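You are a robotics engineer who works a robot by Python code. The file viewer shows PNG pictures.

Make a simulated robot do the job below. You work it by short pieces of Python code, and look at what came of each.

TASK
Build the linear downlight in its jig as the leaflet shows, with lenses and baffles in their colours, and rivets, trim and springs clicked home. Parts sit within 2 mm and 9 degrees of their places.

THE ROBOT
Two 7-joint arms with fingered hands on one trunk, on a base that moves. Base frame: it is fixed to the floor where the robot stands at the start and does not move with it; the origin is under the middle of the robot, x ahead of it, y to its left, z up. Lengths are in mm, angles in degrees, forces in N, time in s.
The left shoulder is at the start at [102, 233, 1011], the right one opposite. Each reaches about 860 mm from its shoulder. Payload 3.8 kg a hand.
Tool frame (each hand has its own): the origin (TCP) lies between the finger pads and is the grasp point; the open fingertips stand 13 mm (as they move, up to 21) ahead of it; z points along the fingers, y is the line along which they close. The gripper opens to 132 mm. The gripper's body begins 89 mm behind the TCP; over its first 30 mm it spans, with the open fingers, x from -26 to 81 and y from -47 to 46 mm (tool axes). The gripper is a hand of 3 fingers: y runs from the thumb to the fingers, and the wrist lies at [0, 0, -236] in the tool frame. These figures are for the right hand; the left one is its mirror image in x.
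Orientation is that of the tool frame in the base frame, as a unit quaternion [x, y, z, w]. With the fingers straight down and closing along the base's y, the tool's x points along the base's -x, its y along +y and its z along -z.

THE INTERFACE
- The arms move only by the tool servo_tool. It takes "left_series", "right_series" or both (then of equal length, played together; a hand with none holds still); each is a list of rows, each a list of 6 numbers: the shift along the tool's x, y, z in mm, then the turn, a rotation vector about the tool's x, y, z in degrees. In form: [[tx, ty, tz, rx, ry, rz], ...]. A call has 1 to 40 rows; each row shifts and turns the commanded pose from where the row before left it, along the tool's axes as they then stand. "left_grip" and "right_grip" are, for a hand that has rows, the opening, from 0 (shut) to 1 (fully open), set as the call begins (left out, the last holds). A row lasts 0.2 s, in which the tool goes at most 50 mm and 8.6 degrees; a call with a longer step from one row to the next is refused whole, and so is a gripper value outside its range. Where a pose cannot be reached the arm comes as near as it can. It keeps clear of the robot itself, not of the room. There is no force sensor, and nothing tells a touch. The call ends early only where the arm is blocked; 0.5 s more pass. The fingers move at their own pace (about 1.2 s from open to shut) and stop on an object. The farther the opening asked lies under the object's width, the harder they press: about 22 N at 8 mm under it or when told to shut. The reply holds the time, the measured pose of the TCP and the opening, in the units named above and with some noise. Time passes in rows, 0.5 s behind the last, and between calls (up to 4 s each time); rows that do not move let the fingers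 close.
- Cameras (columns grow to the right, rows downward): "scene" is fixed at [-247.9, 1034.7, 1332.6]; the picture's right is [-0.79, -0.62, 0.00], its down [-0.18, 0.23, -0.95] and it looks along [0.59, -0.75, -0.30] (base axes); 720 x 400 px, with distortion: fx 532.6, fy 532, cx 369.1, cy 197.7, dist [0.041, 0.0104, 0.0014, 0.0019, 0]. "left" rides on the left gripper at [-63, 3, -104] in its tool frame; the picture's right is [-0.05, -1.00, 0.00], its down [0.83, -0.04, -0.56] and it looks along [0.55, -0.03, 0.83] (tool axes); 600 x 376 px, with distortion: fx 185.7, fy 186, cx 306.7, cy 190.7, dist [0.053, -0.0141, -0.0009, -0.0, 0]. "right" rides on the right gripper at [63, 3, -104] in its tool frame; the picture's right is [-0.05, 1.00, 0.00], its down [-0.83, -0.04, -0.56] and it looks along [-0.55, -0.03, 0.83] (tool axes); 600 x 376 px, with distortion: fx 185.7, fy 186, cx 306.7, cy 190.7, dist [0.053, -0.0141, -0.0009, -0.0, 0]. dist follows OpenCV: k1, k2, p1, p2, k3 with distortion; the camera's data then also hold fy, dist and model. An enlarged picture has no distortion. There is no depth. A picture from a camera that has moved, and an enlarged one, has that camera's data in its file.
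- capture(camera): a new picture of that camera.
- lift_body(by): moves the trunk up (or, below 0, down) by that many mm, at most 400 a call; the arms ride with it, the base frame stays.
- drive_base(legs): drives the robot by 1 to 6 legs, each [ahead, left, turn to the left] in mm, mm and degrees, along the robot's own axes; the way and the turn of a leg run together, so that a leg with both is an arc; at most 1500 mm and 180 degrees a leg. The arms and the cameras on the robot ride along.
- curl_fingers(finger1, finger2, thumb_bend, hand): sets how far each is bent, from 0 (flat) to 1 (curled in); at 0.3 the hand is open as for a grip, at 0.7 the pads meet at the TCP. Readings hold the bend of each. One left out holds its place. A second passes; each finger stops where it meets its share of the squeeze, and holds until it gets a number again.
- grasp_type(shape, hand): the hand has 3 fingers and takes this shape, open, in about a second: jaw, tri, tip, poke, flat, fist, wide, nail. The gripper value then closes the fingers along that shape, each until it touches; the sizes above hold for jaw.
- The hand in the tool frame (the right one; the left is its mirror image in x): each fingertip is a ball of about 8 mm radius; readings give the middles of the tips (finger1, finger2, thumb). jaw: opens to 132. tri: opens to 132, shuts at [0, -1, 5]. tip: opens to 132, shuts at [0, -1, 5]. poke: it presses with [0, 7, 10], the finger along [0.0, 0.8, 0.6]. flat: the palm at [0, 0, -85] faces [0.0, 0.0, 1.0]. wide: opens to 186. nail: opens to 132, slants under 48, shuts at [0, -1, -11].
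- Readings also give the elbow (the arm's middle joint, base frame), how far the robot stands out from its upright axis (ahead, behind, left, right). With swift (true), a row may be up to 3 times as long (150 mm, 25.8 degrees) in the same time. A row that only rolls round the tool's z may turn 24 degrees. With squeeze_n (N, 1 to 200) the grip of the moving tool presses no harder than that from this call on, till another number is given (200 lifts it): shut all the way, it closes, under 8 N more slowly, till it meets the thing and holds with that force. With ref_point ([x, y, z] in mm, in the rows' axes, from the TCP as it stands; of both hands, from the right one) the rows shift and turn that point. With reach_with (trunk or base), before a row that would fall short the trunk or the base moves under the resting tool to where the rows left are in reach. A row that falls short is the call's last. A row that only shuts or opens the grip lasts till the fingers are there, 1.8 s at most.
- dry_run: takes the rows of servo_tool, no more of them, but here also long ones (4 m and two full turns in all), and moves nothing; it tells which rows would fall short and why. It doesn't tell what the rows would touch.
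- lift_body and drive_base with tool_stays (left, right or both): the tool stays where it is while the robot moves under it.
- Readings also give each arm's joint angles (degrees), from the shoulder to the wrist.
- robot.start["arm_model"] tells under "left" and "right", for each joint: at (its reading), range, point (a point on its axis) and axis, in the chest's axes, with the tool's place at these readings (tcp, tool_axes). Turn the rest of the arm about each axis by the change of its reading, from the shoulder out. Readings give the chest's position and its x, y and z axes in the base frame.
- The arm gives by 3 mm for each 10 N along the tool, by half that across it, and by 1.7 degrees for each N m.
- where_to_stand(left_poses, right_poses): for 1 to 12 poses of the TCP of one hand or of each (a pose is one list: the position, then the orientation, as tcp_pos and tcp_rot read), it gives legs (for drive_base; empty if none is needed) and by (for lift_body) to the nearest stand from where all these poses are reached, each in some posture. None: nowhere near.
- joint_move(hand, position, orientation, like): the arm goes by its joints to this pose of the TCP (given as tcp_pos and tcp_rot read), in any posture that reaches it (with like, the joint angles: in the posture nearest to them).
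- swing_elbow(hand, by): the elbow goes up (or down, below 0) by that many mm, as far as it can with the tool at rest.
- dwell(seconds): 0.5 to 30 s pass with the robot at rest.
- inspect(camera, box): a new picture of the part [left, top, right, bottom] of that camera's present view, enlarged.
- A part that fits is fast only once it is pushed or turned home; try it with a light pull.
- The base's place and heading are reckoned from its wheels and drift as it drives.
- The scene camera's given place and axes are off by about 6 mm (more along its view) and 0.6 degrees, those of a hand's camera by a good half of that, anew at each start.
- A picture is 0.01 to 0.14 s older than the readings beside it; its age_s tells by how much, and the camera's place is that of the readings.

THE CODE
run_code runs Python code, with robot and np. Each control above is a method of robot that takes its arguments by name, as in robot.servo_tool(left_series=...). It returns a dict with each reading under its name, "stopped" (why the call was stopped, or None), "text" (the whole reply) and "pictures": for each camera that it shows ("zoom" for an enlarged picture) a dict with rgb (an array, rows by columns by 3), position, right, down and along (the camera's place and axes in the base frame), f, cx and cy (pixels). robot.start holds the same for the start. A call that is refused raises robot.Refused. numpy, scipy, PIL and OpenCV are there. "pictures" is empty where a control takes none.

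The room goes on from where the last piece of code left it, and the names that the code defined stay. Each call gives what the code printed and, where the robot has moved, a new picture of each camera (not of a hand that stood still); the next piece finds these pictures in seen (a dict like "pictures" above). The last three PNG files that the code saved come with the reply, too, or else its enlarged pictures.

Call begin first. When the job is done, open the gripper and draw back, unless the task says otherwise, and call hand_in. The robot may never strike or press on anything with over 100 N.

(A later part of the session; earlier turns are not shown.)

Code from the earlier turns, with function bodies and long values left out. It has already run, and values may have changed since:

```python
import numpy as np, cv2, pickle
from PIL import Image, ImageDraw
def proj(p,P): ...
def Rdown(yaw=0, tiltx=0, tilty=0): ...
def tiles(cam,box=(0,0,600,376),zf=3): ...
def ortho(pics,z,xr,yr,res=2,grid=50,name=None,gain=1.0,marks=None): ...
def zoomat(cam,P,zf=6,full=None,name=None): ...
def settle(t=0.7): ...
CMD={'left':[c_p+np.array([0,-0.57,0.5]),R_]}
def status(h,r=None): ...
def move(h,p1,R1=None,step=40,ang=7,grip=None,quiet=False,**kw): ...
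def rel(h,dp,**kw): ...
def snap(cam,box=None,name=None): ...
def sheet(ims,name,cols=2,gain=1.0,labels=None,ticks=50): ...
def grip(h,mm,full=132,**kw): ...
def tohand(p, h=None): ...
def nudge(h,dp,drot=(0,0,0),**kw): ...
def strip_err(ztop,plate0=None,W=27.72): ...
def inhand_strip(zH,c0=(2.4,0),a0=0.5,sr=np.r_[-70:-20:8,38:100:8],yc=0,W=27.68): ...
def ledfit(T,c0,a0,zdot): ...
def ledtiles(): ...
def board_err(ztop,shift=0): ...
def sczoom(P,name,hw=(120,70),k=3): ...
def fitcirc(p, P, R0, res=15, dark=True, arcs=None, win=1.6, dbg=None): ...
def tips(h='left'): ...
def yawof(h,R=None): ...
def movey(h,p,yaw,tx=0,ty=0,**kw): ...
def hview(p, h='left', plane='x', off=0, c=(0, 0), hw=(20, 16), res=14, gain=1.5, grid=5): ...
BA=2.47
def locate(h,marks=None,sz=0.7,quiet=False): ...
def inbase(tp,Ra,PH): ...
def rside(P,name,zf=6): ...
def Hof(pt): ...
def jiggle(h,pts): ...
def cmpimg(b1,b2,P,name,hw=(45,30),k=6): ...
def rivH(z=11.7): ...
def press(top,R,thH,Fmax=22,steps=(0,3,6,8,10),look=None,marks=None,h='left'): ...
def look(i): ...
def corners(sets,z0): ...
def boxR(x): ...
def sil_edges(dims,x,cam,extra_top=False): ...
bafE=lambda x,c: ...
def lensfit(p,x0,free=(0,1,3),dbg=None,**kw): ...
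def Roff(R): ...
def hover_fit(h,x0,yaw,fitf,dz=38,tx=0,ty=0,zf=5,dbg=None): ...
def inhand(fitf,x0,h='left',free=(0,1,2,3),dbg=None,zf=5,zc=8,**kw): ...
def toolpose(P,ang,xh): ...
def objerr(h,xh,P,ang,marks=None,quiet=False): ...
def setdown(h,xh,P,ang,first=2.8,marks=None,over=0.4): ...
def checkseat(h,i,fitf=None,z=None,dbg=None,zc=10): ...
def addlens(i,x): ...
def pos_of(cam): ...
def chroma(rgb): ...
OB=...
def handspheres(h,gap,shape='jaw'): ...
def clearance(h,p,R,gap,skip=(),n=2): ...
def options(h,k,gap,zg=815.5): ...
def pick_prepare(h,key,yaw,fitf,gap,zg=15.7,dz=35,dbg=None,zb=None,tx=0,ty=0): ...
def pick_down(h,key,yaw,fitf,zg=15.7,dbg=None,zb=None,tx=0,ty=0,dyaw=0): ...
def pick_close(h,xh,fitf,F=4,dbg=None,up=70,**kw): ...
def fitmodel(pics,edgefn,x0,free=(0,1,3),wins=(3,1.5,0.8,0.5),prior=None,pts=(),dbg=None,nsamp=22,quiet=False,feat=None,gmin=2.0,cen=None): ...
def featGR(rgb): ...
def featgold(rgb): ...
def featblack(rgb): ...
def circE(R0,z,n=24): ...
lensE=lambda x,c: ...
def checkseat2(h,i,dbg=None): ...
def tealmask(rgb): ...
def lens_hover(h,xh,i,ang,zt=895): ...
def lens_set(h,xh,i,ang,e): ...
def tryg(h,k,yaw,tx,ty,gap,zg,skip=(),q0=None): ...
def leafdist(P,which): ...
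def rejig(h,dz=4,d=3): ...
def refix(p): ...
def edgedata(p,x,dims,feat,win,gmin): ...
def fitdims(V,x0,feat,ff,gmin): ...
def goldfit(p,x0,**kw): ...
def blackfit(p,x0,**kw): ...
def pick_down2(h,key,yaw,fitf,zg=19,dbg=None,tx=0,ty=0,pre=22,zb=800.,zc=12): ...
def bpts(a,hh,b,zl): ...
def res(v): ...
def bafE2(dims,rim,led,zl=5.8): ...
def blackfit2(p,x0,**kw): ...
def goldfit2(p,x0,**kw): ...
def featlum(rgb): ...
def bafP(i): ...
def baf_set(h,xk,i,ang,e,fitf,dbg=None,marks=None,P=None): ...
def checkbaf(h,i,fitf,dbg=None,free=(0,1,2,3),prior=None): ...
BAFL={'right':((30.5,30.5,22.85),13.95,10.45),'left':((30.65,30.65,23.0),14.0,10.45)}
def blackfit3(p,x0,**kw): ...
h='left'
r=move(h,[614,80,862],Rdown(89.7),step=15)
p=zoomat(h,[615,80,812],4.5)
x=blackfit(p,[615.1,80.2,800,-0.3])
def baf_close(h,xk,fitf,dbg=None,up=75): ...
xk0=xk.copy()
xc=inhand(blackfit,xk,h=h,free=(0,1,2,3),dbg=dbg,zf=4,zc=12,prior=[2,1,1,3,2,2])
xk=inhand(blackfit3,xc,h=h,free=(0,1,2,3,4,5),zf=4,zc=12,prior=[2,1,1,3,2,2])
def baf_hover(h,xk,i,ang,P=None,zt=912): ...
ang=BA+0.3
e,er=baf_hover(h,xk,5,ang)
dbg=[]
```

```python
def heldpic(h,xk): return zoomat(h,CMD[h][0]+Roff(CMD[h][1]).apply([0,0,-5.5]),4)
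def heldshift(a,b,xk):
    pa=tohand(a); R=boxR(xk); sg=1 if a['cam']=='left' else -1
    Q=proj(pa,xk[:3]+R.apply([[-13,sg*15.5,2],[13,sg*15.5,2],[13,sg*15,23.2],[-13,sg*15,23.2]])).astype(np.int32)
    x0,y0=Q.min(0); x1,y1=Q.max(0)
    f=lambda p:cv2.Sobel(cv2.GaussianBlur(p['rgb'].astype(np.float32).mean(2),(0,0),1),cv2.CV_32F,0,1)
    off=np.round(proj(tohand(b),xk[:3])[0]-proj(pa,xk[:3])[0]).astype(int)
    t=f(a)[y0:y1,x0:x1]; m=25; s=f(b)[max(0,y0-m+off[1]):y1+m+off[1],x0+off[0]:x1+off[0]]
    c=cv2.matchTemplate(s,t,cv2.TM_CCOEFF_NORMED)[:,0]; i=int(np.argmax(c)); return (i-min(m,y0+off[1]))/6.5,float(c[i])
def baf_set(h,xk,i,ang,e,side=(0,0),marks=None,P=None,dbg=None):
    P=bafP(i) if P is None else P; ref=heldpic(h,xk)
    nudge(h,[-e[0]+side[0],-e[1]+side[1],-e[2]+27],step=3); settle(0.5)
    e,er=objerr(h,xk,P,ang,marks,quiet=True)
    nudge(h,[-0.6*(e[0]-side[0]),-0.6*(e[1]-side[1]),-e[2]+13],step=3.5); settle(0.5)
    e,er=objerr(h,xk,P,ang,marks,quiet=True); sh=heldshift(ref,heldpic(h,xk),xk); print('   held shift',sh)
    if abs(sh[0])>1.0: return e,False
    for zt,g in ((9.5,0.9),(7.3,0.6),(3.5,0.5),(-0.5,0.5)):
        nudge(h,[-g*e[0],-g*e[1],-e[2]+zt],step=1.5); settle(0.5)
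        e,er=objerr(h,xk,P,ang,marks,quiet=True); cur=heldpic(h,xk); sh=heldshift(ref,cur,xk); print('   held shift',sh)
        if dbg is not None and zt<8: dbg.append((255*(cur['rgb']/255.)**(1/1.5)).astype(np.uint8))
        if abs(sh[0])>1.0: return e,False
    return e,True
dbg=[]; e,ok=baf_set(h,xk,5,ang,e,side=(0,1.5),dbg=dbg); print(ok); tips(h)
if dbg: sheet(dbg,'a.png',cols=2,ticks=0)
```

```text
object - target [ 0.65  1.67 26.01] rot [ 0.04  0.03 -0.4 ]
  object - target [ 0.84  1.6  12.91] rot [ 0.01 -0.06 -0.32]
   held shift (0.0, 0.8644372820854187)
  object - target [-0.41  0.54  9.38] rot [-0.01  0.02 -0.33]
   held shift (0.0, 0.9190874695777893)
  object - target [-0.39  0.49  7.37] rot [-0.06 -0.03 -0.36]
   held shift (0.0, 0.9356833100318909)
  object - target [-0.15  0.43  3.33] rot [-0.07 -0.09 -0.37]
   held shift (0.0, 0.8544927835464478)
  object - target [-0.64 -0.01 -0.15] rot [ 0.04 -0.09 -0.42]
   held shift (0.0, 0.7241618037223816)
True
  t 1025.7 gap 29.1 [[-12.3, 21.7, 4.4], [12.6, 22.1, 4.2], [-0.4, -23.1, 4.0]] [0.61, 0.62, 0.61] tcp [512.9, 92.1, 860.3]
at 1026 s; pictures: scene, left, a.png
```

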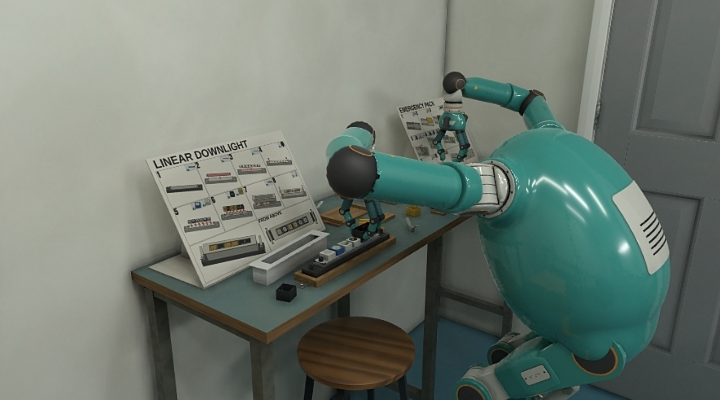

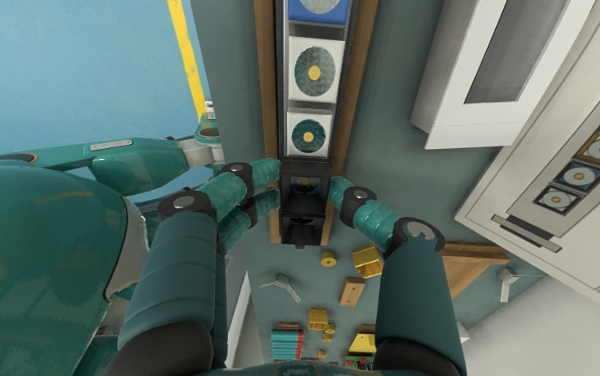

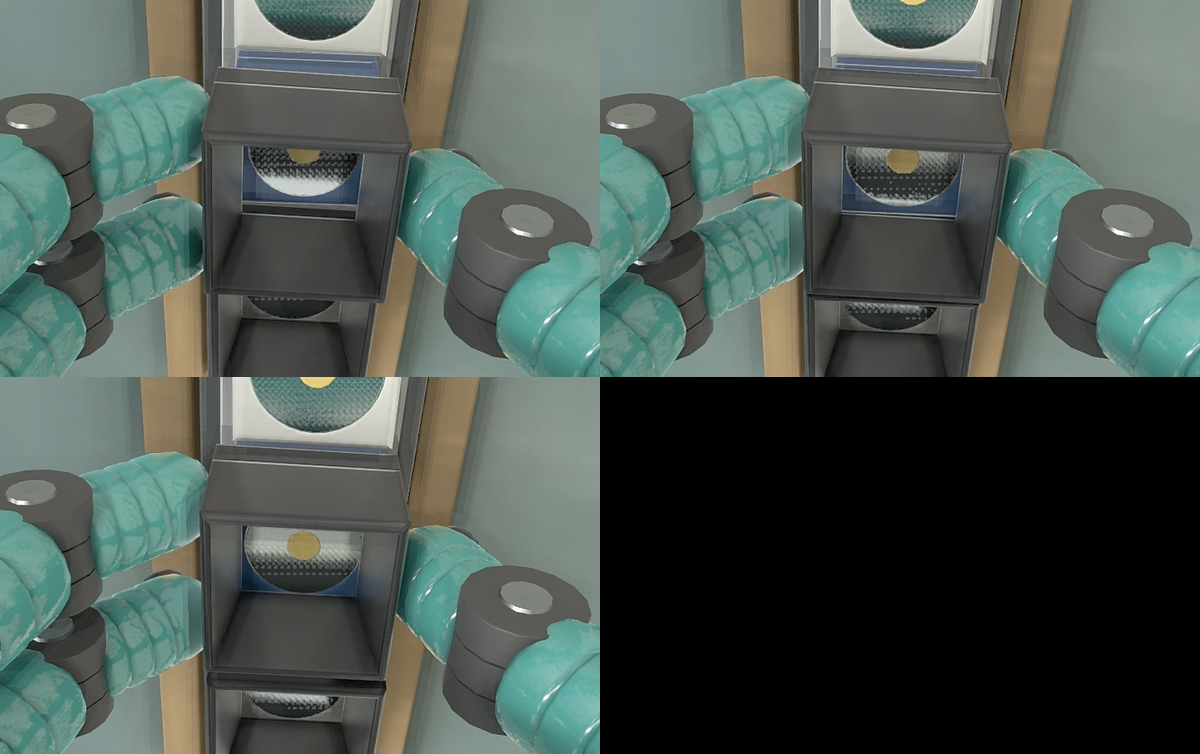

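```python
nudge(h,[0.2,0,-0.7]); settle(0.5)
grip(h,38); settle(0.5); rel(h,[0,0,30],step=6,quiet=True); settle(0.5)
dbg=[]; x=checkbaf(h,5,blackfit3,dbg=dbg); sheet(dbg,'a.png',cols=1,ticks=0)
sczoom([513,80,855],'b.png');
```

```text
gap 37.7 [[-11.6, 26.8, 5.7], [12.2, 27.1, 5.2], [0.0, -27.4, 4.2]] [0.58, 0.59, 0.59]
fit [513.39  92.04 846.6    3.09   0.     0.  ] inliers 114 / 118 rms 0.06
baffle 5 offset [0.12 0.9  3.85] yaw 0.62 tilt [0. 0.]
at 1030 s; pictures: scene, left, a.png, b.png
```

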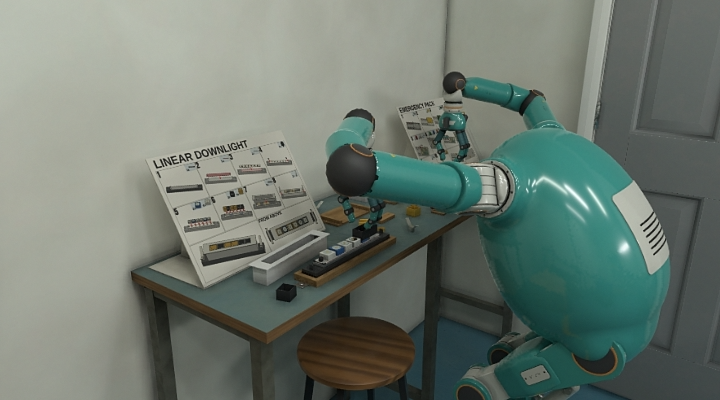

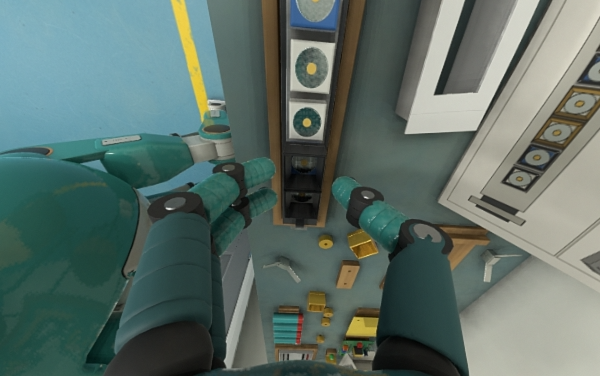

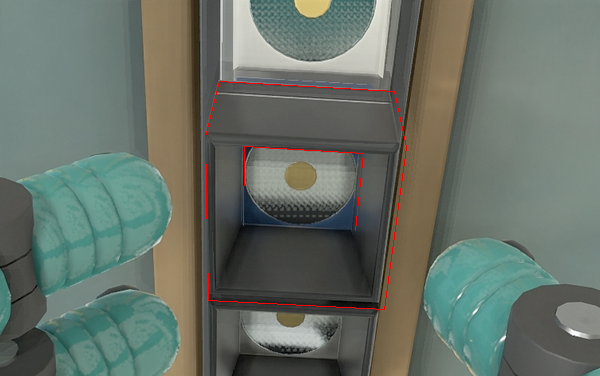

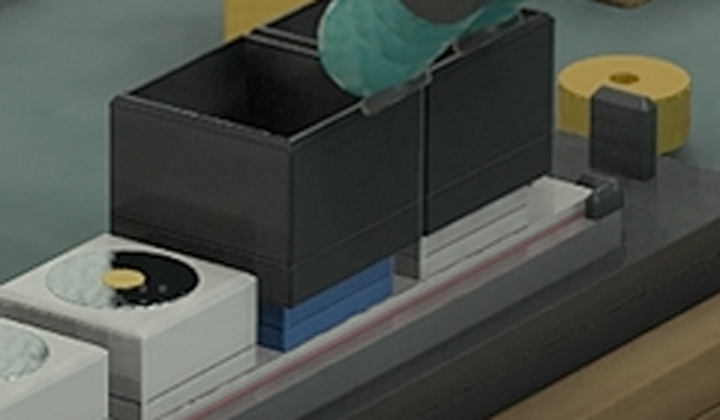

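```python
rel('left',[0,0,30],step=20,quiet=True); r=move('left',[555,280,935],Rdown(92),step=35,quiet=True); assert not r['stopped']
h='right'
r=movey(h,[600,-520,915],100,step=30,quiet=True); assert not r['stopped']; grip(h,132,squeeze_n=200); settle(0.5)
TA=tiles('right',box=(150,0,450,200),zf=4)
r=movey(h,[600,-640,915],100,step=30,quiet=True); assert not r['stopped']; settle(0.5)
TB=tiles('right',box=(150,100,450,280),zf=4)
ims=[]
for T_ in (TA,TB):
    ortho(T_,830,(570,700),(-660,-510),res=4,grid=10,name='tmp.png',gain=1.2); ims.append(np.array(Image.open('tmp.png')))
sheet(ims,'a.png',ticks=0,cols=2); print(TA[0]['position'],TB[0]['position'])
for yaw in (13,103,193): tryg('right','G3',yaw,0,0,38,819,q0=[135,100,-85,100,-75,95,115-yaw])
```

```text
gap 131.5 [[12.2, 74.2, 5.1], [-11.7, 73.6, 4.9], [0.1, -75.1, 3.8]] [0.3, 0.3, 0.3]
[ 605.57 -577.58 1013.51] [ 605.67 -697.37 1013.33]
right G3 yaw 13 0 0 zdir [ 0.  0. -1.] [(-5.3, 'led'), (-2.8, 'ledstand'), (18.6, 'jig2'), (28.1, 'leaf2')] ik 0.0 [124.  95. -92.  99. -77.  83. 107.]
right G3 yaw 103 0 0 zdir [ 0.  0. -1.] [(3.8, 'case2'), (5.7, 'jig2'), (5.8, 'leaf2'), (20.6, 'ledstand')] ik 0.0 [124.  95. -92.  99. -77.  83.  17.]
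right G3 yaw 193 0 0 zdir [ 0.  0. -1.] [(-1.5, 'ledstand'), (-1.4, 'led'), (11.8, 'leaf2'), (28.3, 'jig2')] ik 0.0 [124.  95. -92.  99. -77.  83. -73.]
at 1037 s; pictures: scene, right, left, tmp.png, a.png
```

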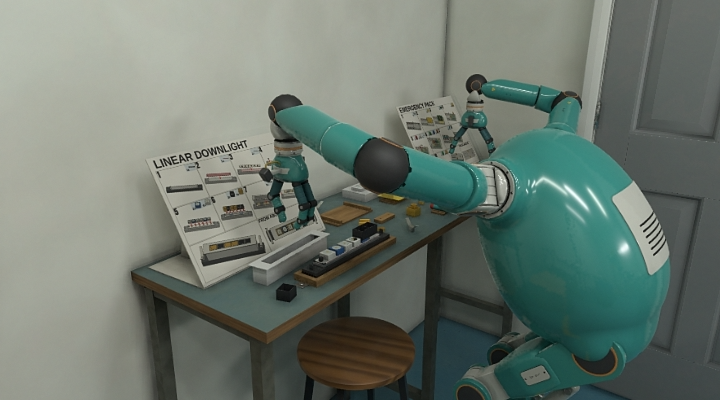

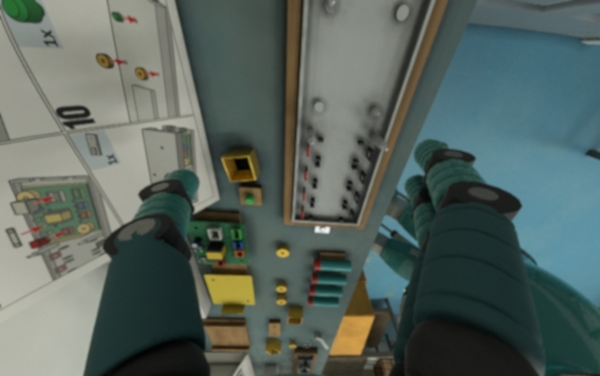

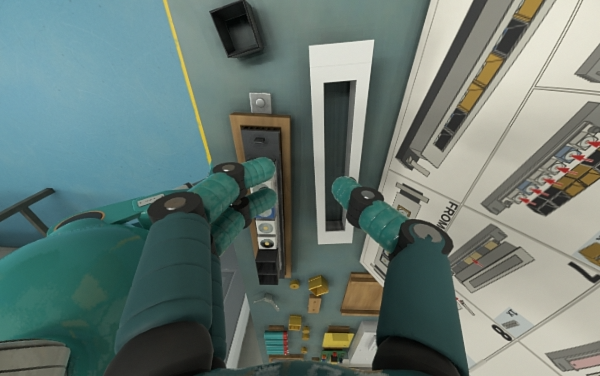

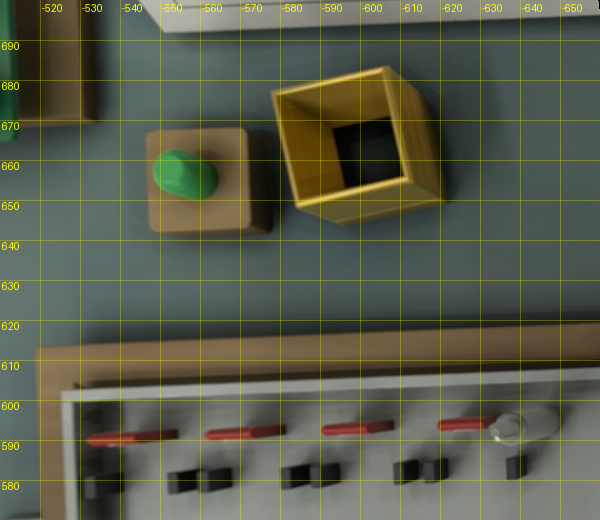

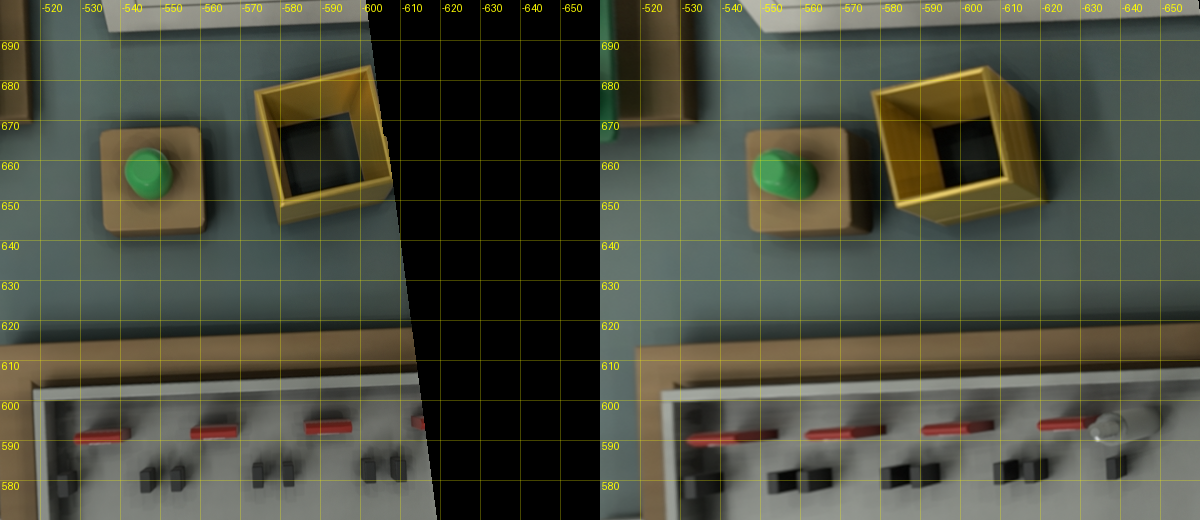

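```python
OB['case2']=(560,-640,800,820,98,250,2.5); OB['reds']=(591,-585,800,826,4,110,2.5); OB['pin2']=(593,-637,800,845,10,10,2.5)
pA=snap(h)
grip(h,39,squeeze_n=200)
r=move(h,[655,-590,890],Rdown(103),step=20); assert not r['stopped']; settle(0.5)
pB=snap(h)
def leafview(p,lean,res=2):
    a=np.array([707.5,-528,800.]); u=np.array([0.042,-0.999,0]); n0=np.array([0.999,0.042,0]); v=n0*np.sin(np.radians(lean))+[0,0,np.cos(np.radians(lean))]
    S,Tt=np.meshgrid(np.arange(-10,220,1/res),np.arange(170,-5,-1/res)); Pn=a+S.ravel()[:,None]*u+Tt.ravel()[:,None]*v
    uv=proj(p,Pn).astype(np.float32); return cv2.remap(p['rgb'],uv[:,0].reshape(S.shape),uv[:,1].reshape(S.shape),cv2.INTER_LINEAR)
sheet([leafview(pA,25),leafview(pB,25),leafview(pA,20),leafview(pB,20)],'a.png',cols=2,ticks=20,gain=1.2)
```

```text
gap 38.5 [[12.7, 27.2, 5.8], [-11.8, 27.0, 6.3], [0.2, -30.2, 4.1]] [0.58, 0.58, 0.58]
right cmd [ 655. -590.  890.] rpy [  0.   0. 103.] err [2.1 0.5 0.6] [0.16 0.02 0.4 ] gap 38.9 q [111.9, 96.0, -65.3, 98.6, -76.3, 98.3, 17.8]
at 1041 s; pictures: scene, right, a.png
```

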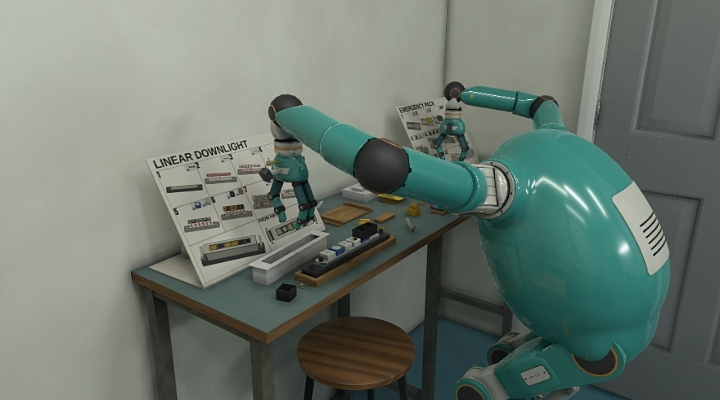

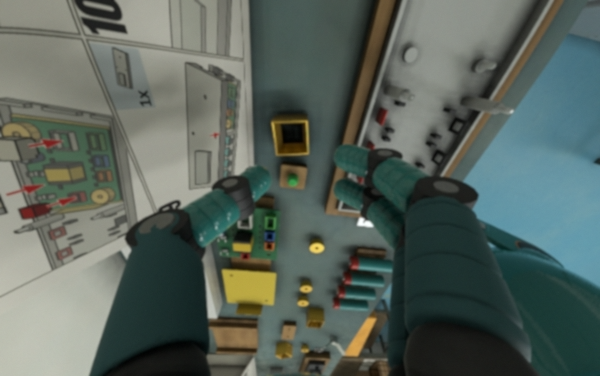

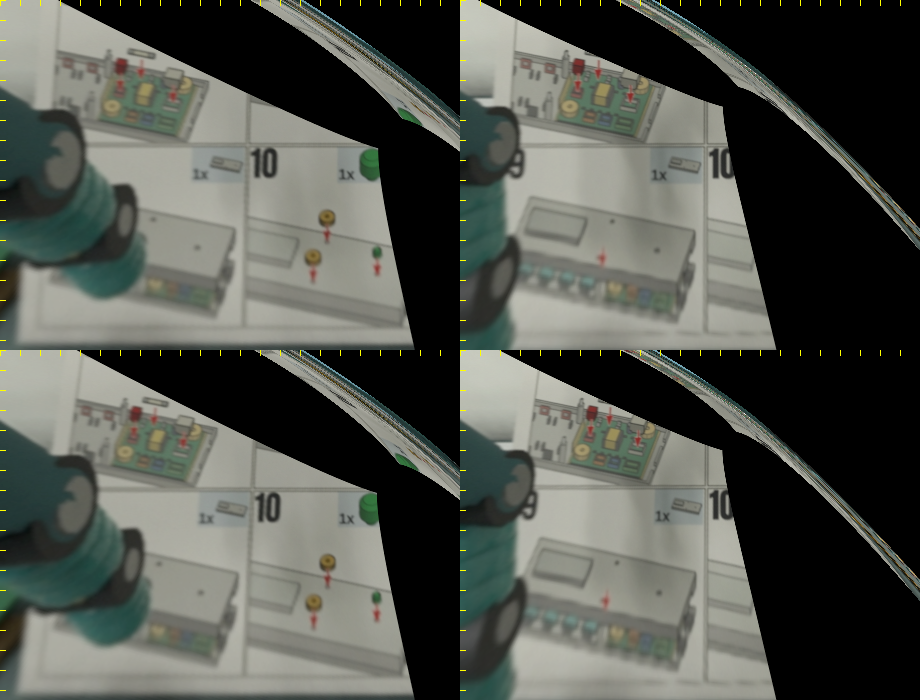

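```python
r=move(h,[664,-590,865],Rdown(103),step=12); settle(0.5); rejig(h)
dbg=[]; p=zoomat(h,[669,-590,812],4.5); x=goldfit(p,[669.2,-590.5,800,13],dbg=dbg); OB['G3']=(x[0],x[1],800,823.5,31,31,x[3])
xk=pick_down2(h,'G3',103,goldfit,zg=18.5,dbg=dbg)
sheet(dbg,'a.png',cols=2,ticks=0); tips(h); status(h)
```

```text
right cmd [ 664. -590.  865.] rpy [  0.   0. 103.] err [ 2.  -0.3 -0.7] [0.16 0.02 0.4 ] gap 38.9 q [109.2, 94.8, -66.2, 98.0, -77.9, 95.0, 17.4]
right frame fit [ 1.05  0.01  0.99  0.14 -0.    0.33] n 5 chi 0.9677746125337506
fit [ 669.04 -591.47  800.     12.58    0.      0.  ] inliers 96 / 142 rms 0.10
clearance [(4.7, 'jig2'), (5.8, 'leaf2'), (12.7, 'case2')]
fit [ 668.16 -591.63  801.04   12.8     0.      0.  ] inliers 132 / 142 rms 0.08
correction [-1.11 -0.09  1.06]
right cmd [ 667.64 -591.62  819.56] rpy [  0.     0.   102.58] err [-1.24 -1.38 -0.56] [ 0.14  0.18 -0.24] gap 38.9 q [103.8, 94.3, -67.5, 99.3, -80.1, 88.5, 18.3]
fit [ 668.5  -591.58  800.54   12.53    0.      0.  ] inliers 119 / 125 rms 0.11
in hand before closing [  1.16  -0.05 -18.92   0.13  -0.12  -0.08]
  t 1050.7 gap 38.9 [[12.7, 26.9, 5.5], [-11.7, 27.6, 4.6], [0.2, -30.2, 4.1]] [0.58, 0.58, 0.58] tcp [666.5, -592.9, 819.2]
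right cmd [ 667.64 -591.62  819.56] rpy [  0.     0.   102.58] err [-1.08 -0.81 -0.52] [ 0.1   0.1  -0.18] gap 38.9 q [103.8, 94.4, -67.5, 99.3, -80.1, 88.5, 18.3]
at 1051 s; pictures: scene, right, a.png
```

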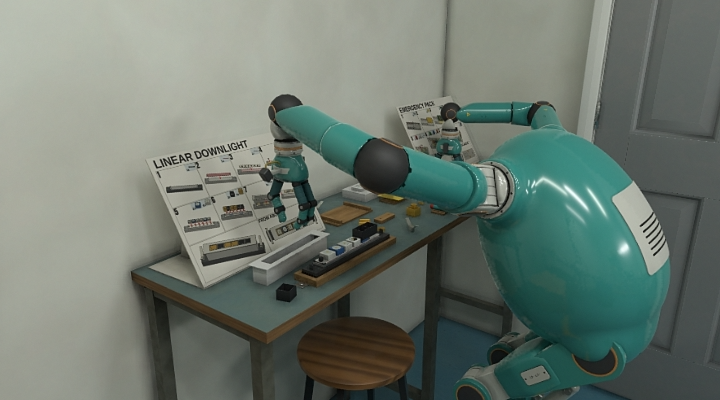

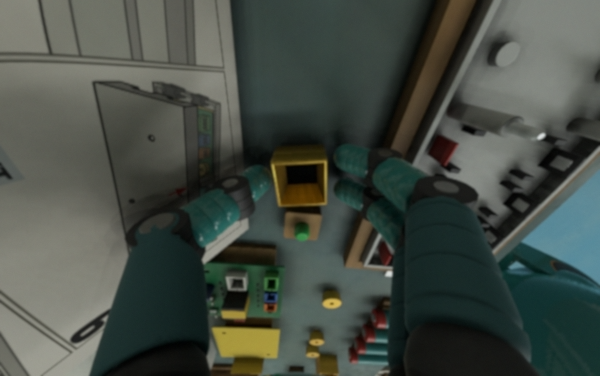

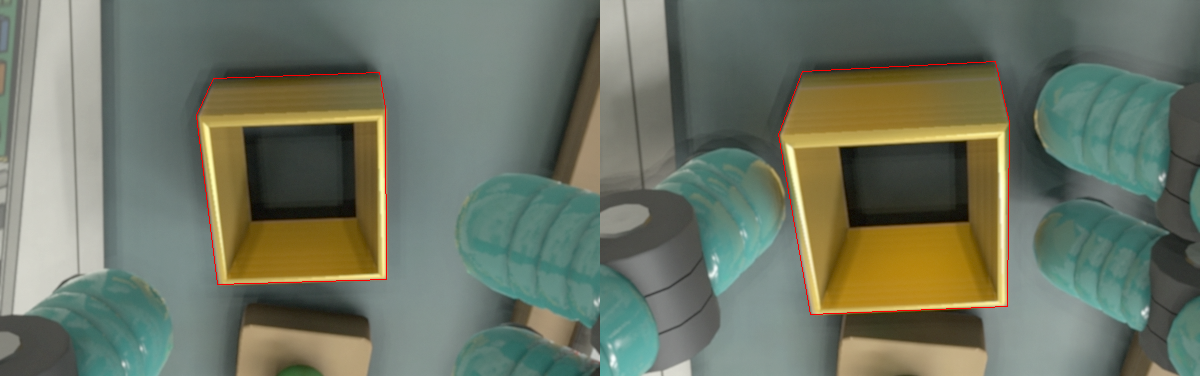

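```python
nudge(h,[0.6,0,-0.8]); xk[2]+=0.8
dbg=[]; xk0=xk.copy(); xk=baf_close(h,xk0,goldfit2,dbg=dbg,up=80)
r=move(h,[560,-200,915],Rdown(92),step=40,quiet=True); settle(0.5)
xk_=inhand(goldfit2,xk,h=h,free=(0,1,2,3,4,5),dbg=dbg,zf=4,zc=12,prior=[2,1,1,3,2,2])
sheet(dbg,'a.png',cols=2,ticks=0)
```

```text
gap 28.1 [[12.2, 21.8, 4.8], [-12.9, 21.5, 4.8], [-0.2, -22.7, 4.3]] [0.62, 0.62, 0.61]
  t 1055.4 gap 28.0 [[12.2, 21.8, 4.8], [-12.9, 21.5, 4.8], [-0.2, -22.7, 4.3]] [0.62, 0.62, 0.61] tcp [669.2, -591.6, 898.1]
fit [  0.55   0.28 -19.16   0.41  -0.52   0.11] inliers 113 / 117 rms 0.05
fit [  0.63   0.42 -19.37   0.55  -0.84   0.36] inliers 127 / 130 rms 0.08
at 1059 s; pictures: scene, right, a.png
```

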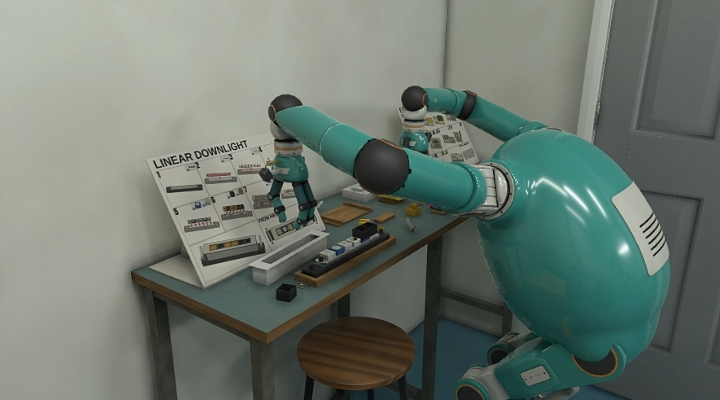

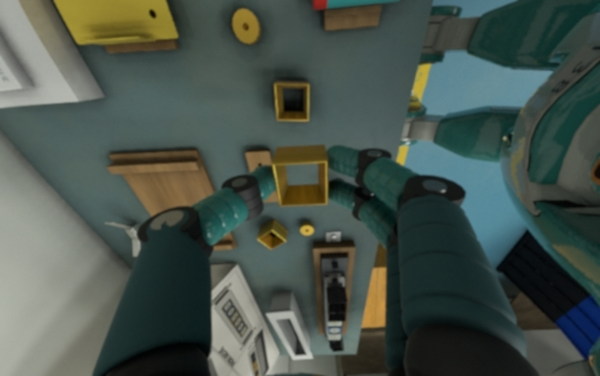

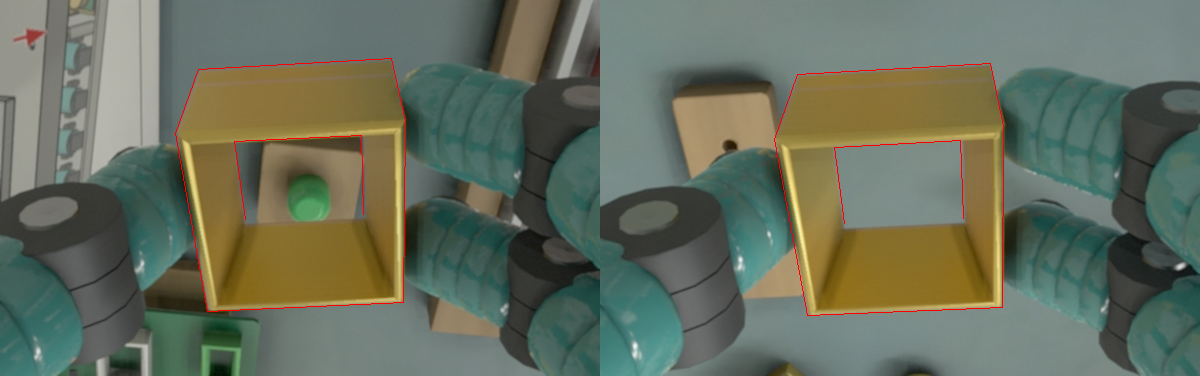

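```python
OB.pop('G3')
xk=np.array([0.6,0.15,-18.8,0.5,-0.7,0.25])
P=bafP(4); ang=BA+0.3
r=move(h,[520,40,905],step=40,quiet=True); assert not r['stopped']
e,er=baf_hover(h,xk,4,ang,zt=902)
snap(h); Image.fromarray(heldpic(h,xk)['rgb']).save('a.png')
```

```text
right cmd [511.05 122.66 891.54] rpy [-0.24 -0.7  92.27] err [ 1.65 -0.06 -2.74] [-0.05 -0.26 -0.  ] gap 28.0 q [155.3, -19.2, -84.6, 24.5, -60.5, 92.9, 73.6]
locate right ['D1', 'D6', 'D5'] shift [ 0.53  0.43 -1.69] res 0.18 true-cmd [ 0.88  0.55 -2.05]
  object - target [ 0.92  0.54 27.95] rot [-0.04 -0.1   0.03]
at 1063 s; pictures: scene, right, a.png
```

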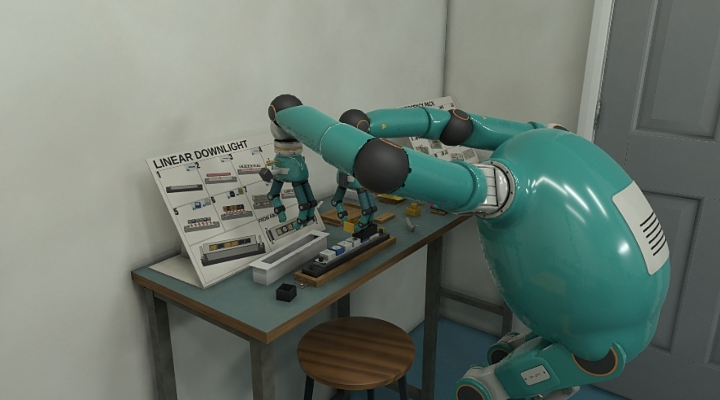

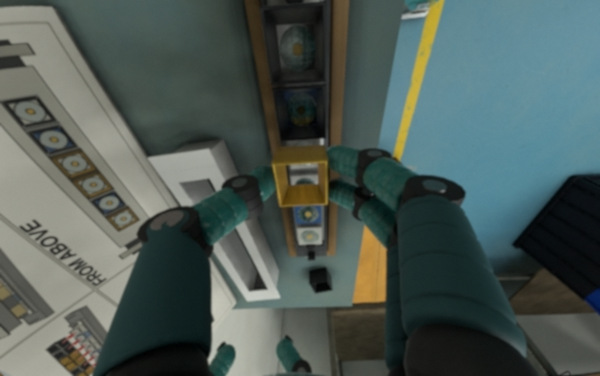

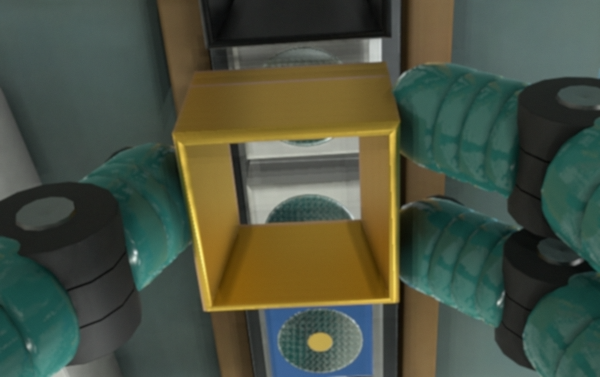

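```python
def heldshift(a,b,xk):
    pa=tohand(a); R=boxR(xk); sg=-1 if a['cam']=='left' else 1
    Q=proj(pa,xk[:3]+R.apply([[-9,sg*10,5.8],[9,sg*10,5.8],[9,sg*15.8,23.2],[-9,sg*15.8,23.2]])).astype(np.int32)
    x0,y0=Q.min(0); x1,y1=Q.max(0)
    f=lambda p:np.minimum(np.abs(cv2.Sobel(cv2.GaussianBlur(p['rgb'].astype(np.float32),(0,0),1),cv2.CV_32F,0,1)).mean(2),25)
    off=np.round(proj(tohand(b),xk[:3])[0]-proj(pa,xk[:3])[0]).astype(int)
    t=f(a)[y0:y1,x0:x1]; m=25; s=f(b)[max(0,y0-m+off[1]):y1+m+off[1],x0+off[0]:x1+off[0]]
    c=cv2.matchTemplate(s,t,cv2.TM_CCOEFF_NORMED)[:,0]; i=int(np.argmax(c)); return (i-min(m,y0+off[1]))/6.5,round(float(c[i]),2)
dbg=[]; e,ok=baf_set(h,xk,4,ang,e,side=(0,1.5),dbg=dbg); print(ok); tips(h); status(h)
if dbg: sheet(dbg,'a.png',cols=2,ticks=0)
```

```text
object - target [ 0.46  1.32 26.93] rot [-0.02 -0.04 -0.03]
  object - target [-0.07  1.41 13.5 ] rot [-0.04 -0.05 -0.04]
   held shift (0.0, 0.94)
  object - target [-0.15 -0.1   9.41] rot [-0.08 -0.13 -0.09]
   held shift (0.0, 0.95)
  object - target [0.58 0.52 7.32] rot [-0.09 -0.14  0.07]
   held shift (-0.15384615384615385, 0.96)
  object - target [-0.88  0.73  3.68] rot [-0.07 -0.07  0.  ]
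   held shift (0.15384615384615385, 0.92)
  object - target [-0.35 -0.14 -0.5 ] rot [-0.11 -0.04 -0.03]
   held shift (0.46153846153846156, 0.82)
True
  t 1071.1 gap 28.5 [[11.6, 21.8, 4.9], [-11.9, 22.8, 5.6], [-0.2, -22.7, 4.3]] [0.62, 0.62, 0.61] tcp [510.4, 122.4, 860.4]
right cmd [510.16 121.9  862.56] rpy [-0.24 -0.7  92.27] err [ 0.06  0.88 -1.34] [-0.11 -0.04 -0.03] gap 28.5 q [152.3, -17.5, -86.1, 31.2, -61.7, 88.9, 76.9]
at 1071 s; pictures: scene, right, a.png
```

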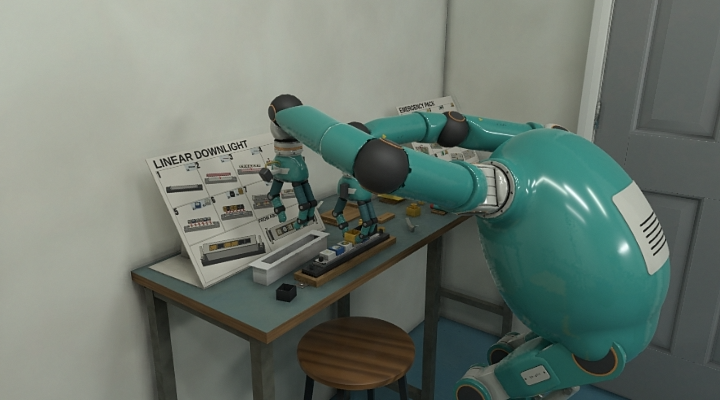

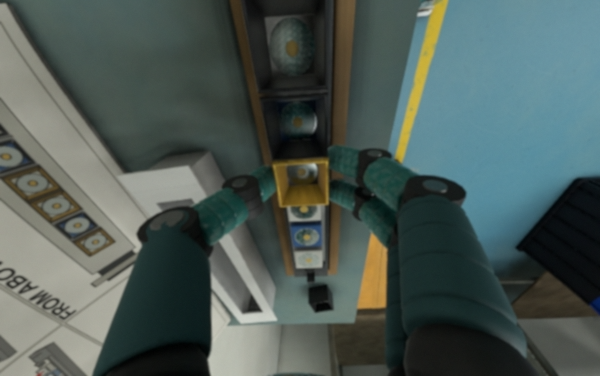

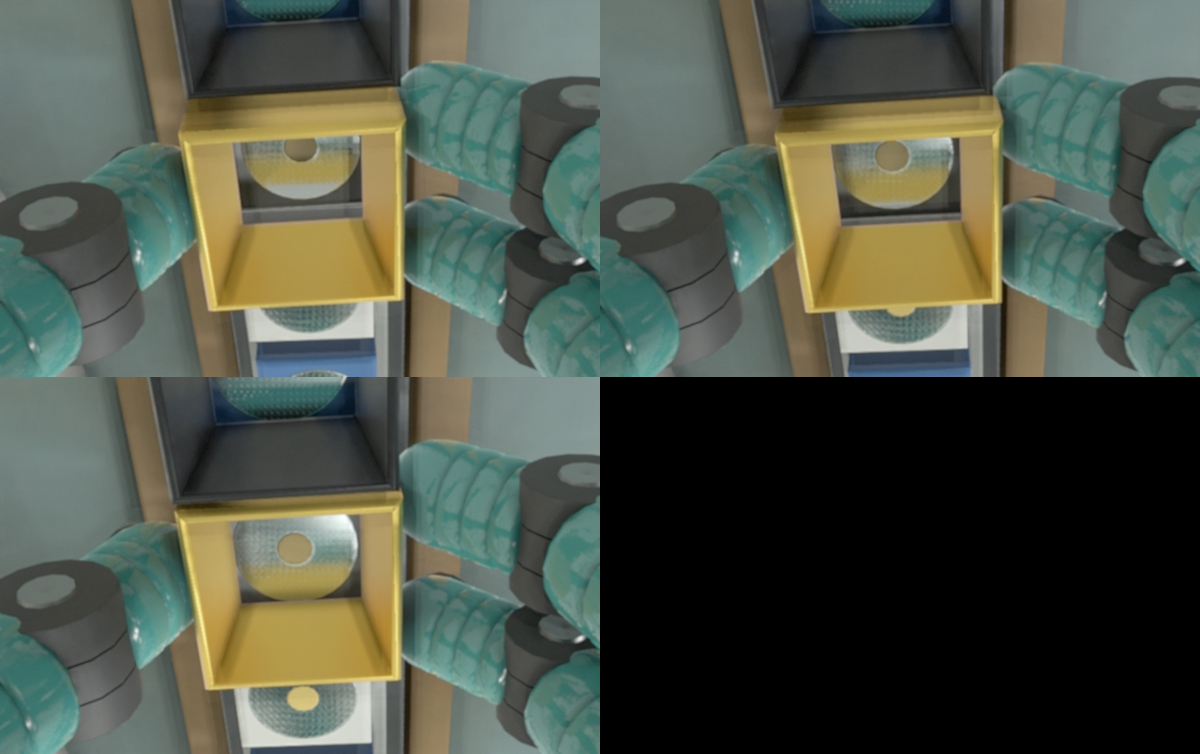

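```python
grip(h,38); settle(0.5); rel(h,[0,0,28],step=6,quiet=True); settle(0.5)
dbg=[]; x=checkbaf(h,4,goldfit2,dbg=dbg); sheet(dbg,'a.png',cols=1,ticks=0)
r=move('right',[520,40,910],Rdown(92),step=25,quiet=True); assert not r['stopped']
r=move('right',[570,-450,935],Rdown(90),step=40,quiet=True); assert not r['stopped']
sczoom([512,110,855],'b.png',hw=(150,90),k=3);
for k in ('G1','G2','K1'):
  for yaw in OB[k][6]+np.array([-180,-90,0,90,180]): tryg('left',k,round(yaw,1),0,0,39,818,q0=[110,90,-60,110,-65,90,np.clip(yaw-30,-165,165)])
```

```text
gap 36.8 [[11.6, 26.7, 5.9], [-11.5, 26.7, 4.4], [-0.5, -27.8, 3.9]] [0.59, 0.59, 0.59]
fit [511.11 123.68 840.7    2.82   0.     0.  ] inliers 89 / 103 rms 0.11
baffle 4 offset [-0.78  0.57 -2.05] yaw 0.35 tilt [0. 0.]
left G1 yaw -143.3 0 0 zdir [ 0.  0. -1.] [(17.8, 'holder'), (25.5, 'knob'), (32.7, 'rack'), (33.5, 'jig')] ik 0.0 [ 113.   69.  -68.  118.  -83.   92. -158.]
left G1 yaw -53.3 0 0 zdir [ 0.  0. -1.] [(12.5, 'knob'), (26.6, 'rack'), (35.4, 'holder'), (48.6, 'S1')] ik 0.0 [114.  69. -68. 118. -83.  92. -68.]
left G1 yaw 36.7 0 0 zdir [ 0.  0. -1.] [(13.5, 'knob'), (22.0, 'jig'), (27.2, 'holder'), (31.0, 'sink')] ik 0.0 [114.  69. -68. 118. -83.  92.  22.]
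left G1 yaw 126.7 0 0 zdir [ 0.  0. -1.] [(4.9, 'knob'), (24.0, 'holder'), (35.4, 'rack'), (41.8, 'jig')] ik 0.0 [114.  69. -68. 118. -83.  92. 112.]
left G1 yaw 216.7 0 0 zdir [ 0.  0. -1.] [(17.8, 'holder'), (25.5, 'knob'), (32.7, 'rack'), (33.5, 'jig')] ik 14.9 [ 170.   53. -147.  113.  -43.   48.  172.]
left G2 yaw -177 0 0 zdir [ 0.  0. -1.] [(8.2, 'knob4'), (15.0, 'holder'), (26.7, 'bat3'), (50.6, 'knob2')] ik 0.2 [ 115.   37.  -63.  107.  -89.  101. -172.]
left G2 yaw -87 0 0 zdir [ 0.  0. -1.] [(19.1, 'holder'), (30.2, 'knob4'), (41.3, 'yplate'), (62.1, 'rail')] ik 0.0 [124.  41. -74. 107. -83.  91. -83.]
left G2 yaw 3 0 0 zdir [ 0.  0. -1.] [(5.4, 'holder'), (12.7, 'knob4'), (38.7, 'bat3'), (56.6, 'knob2')] ik 0.0 [124.  41. -74. 107. -83.  91.   7.]
left G2 yaw 93 0 0 zdir [ 0.  0. -1.] [(31.1, 'holder'), (42.2, 'knob4'), (50.8, 'bat3'), (53.1, 'yplate')] ik 0.0 [124.  41. -74. 107. -83.  91.  97.]
left G2 yaw 183 0 0 zdir [ 0.  0. -1.] [(8.2, 'knob4'), (15.0, 'holder'), (26.7, 'bat3'), (50.6, 'knob2')] ik 0.0 [ 161.   36. -120.  107.  -53.   54.  172.]
left K1 yaw -161.1 0 0 zdir [ 0.  0. -1.] [(21.6, 'jig'), (26.6, 'sink'), (27.3, 'postL'), (30.0, 'trimflange')] ik 51.5 [  11.  147.  -55.   95. -164.  -54. -140.]
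left K1 yaw -71.1 0 0 zdir [ 0.  0. -1.] [(5.7, 'trimflange'), (14.3, 'trimbody'), (54.0, 'jig'), (66.8, 'sink')] ik 0.0 [ 104.  133.  -87.  110.  -72.   76. -161.]
left K1 yaw 18.9 0 0 zdir [ 0.  0. -1.] [(29.9, 'jig'), (34.6, 'postL'), (34.6, 'sink'), (42.7, 'trimflange')] ik 0.0 [104. 133. -87. 109. -72.  76. -71.]
left K1 yaw 108.9 0 0 zdir [ 0.  0. -1.] [(18.4, 'trimflange'), (27.1, 'trimbody'), (41.8, 'jig'), (54.9, 'sink')] ik 0.0 [104. 133. -87. 109. -72.  76.  19.]
left K1 yaw 198.9 0 0 zdir [ 0.  0. -1.] [(21.6, 'jig'), (26.6, 'sink'), (27.3, 'postL'), (30.0, 'trimflange')] ik 0.0 [104. 133. -87. 110. -72.  76. 109.]
at 1079 s; pictures: scene, right, a.png, b.png
```

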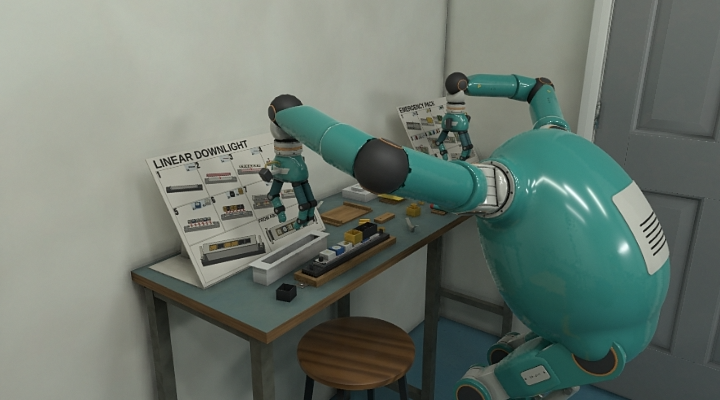

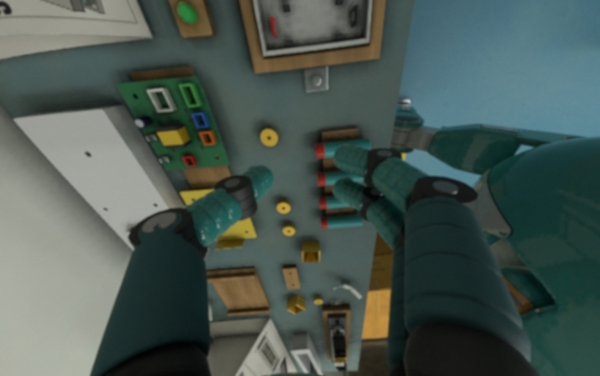

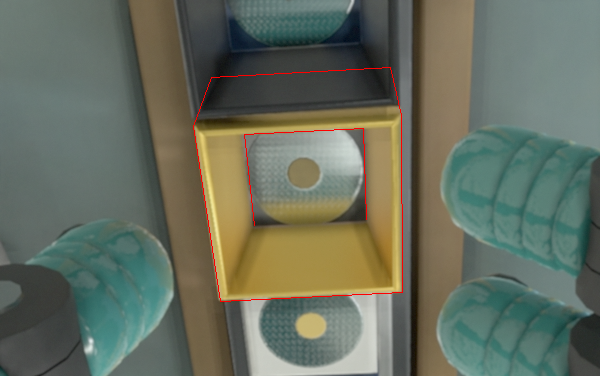

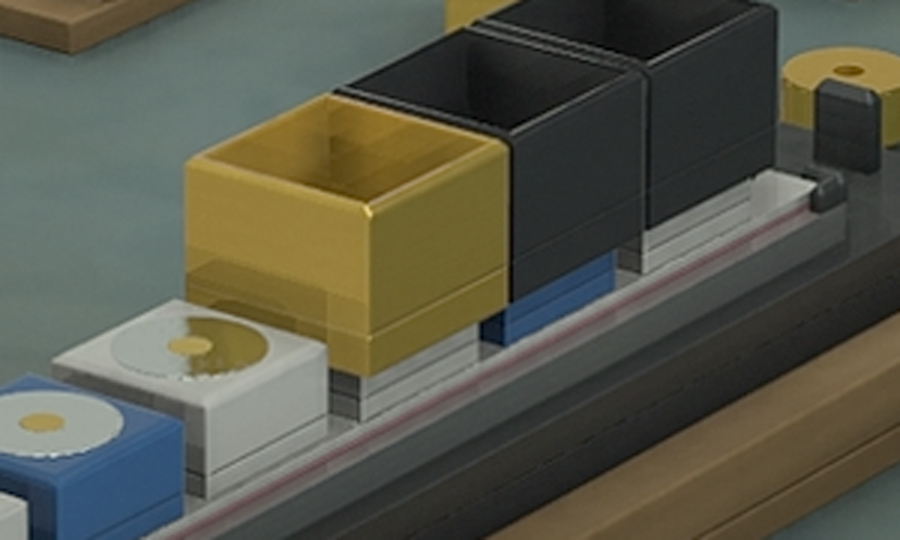

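```python
h='left'; grip(h,40,squeeze_n=200)
r=move(h,[580,60,930],Rdown(92),step=40,quiet=True); assert not r['stopped']
r=move(h,[575,-225,905],Rdown(92),step=40,quiet=True); assert not r['stopped']
r=move(h,[572,-227,865],Rdown(92),step=15); assert not r['stopped']; settle(0.5)
dbg=[]; p=zoomat(h,[571,-227,812],4); x=goldfit(p,[571,-227,800,2],dbg=dbg); x=goldfit(p,x,dbg=dbg); sheet(dbg,'a.png',cols=2,ticks=0)
```

```text
gap 39.6 [[-12.9, 28.3, 4.8], [12.2, 27.1, 5.2], [-0.3, -28.4, 3.8]] [0.58, 0.58, 0.58]
left cmd [ 572. -227.  865.] rpy [ 0.  0. 92.] err [-1.4  0.6 -0. ] [-0.4  -0.09 -0.22] gap 39.4 q [126.2, 39.9, -68.3, 106.8, -79.6, 96.1, 97.9]
fit [ 571.68 -229.06  800.     -1.98    0.      0.  ] inliers 116 / 142 rms 0.03
fit [ 571.68 -229.06  800.     -1.98    0.      0.  ] inliers 116 / 142 rms 0.03
at 1085 s; pictures: scene, left, a.png
```

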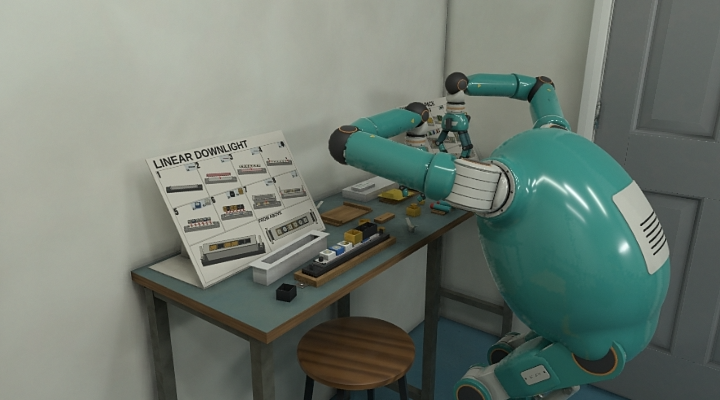

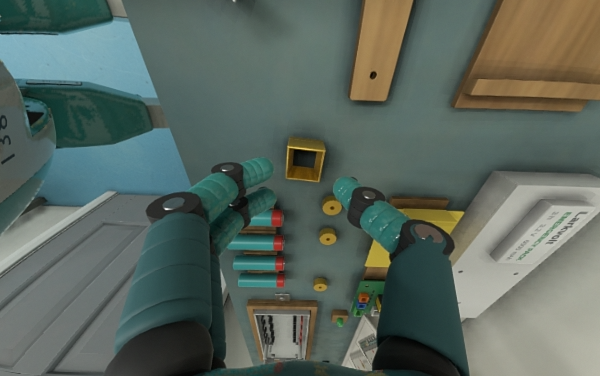

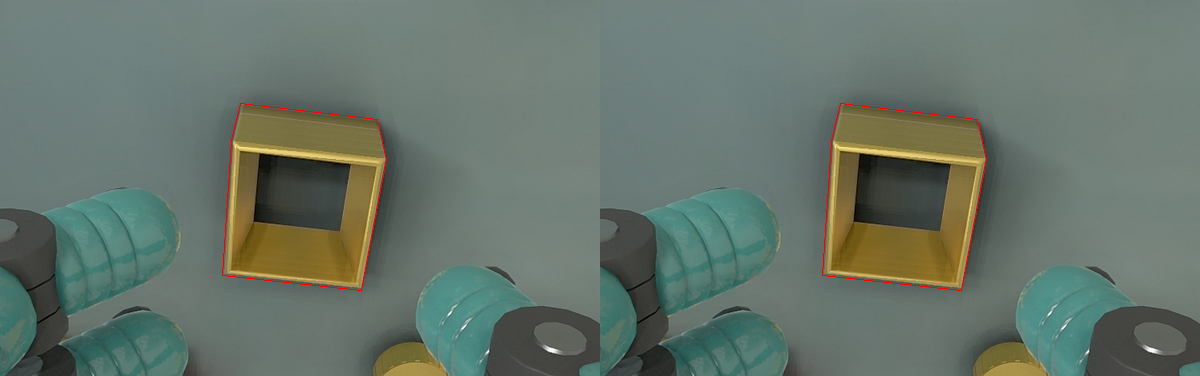

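```python
OB['G2']=(x[0],x[1],800,823.5,31,31,x[3])
dbg=[]; xk0=pick_down2(h,'G2',88,goldfit,zg=17.5,dbg=dbg)
assert np.abs(xk0[:2]).max()<2 and abs(xk0[3])<2
xk=baf_close(h,xk0,goldfit2,dbg=dbg,up=85)
sheet(dbg,'a.png',cols=2,ticks=0)
```

```text
clearance [(28.5, 'knob4'), (43.4, 'bat3'), (44.2, 'holder')]
fit [ 571.89 -229.18  799.51   -1.97    0.      0.  ] inliers 142 / 142 rms 0.09
correction [ 0.55 -0.08 -0.64]
left cmd [ 571.93 -229.14  816.86] rpy [ 0.    0.   88.02] err [-1.73 -0.96  0.14] [-0.32  0.01 -0.13] gap 39.4 q [121.8, 38.6, -71.3, 108.0, -84.9, 92.9, 94.7]
fit [ 571.54 -228.85  798.54   -1.87    0.      0.  ] inliers 120 / 142 rms 0.08
in hand before closing [ -0.01   0.79 -18.56   0.29   0.43  -0.06]
gap 28.9 [[-12.4, 21.3, 5.0], [12.0, 23.3, 4.3], [0.4, -22.6, 4.6]] [0.62, 0.61, 0.61]
  t 1093.1 gap 29.0 [[-12.4, 21.3, 5.0], [12.5, 21.6, 4.7], [0.4, -22.6, 4.6]] [0.62, 0.61, 0.61] tcp [572.1, -229.9, 902.3]
fit [  0.2    0.67 -18.71  -1.19   1.23   0.18] inliers 120 / 121 rms 0.05
at 1093 s; pictures: scene, left, a.png
```

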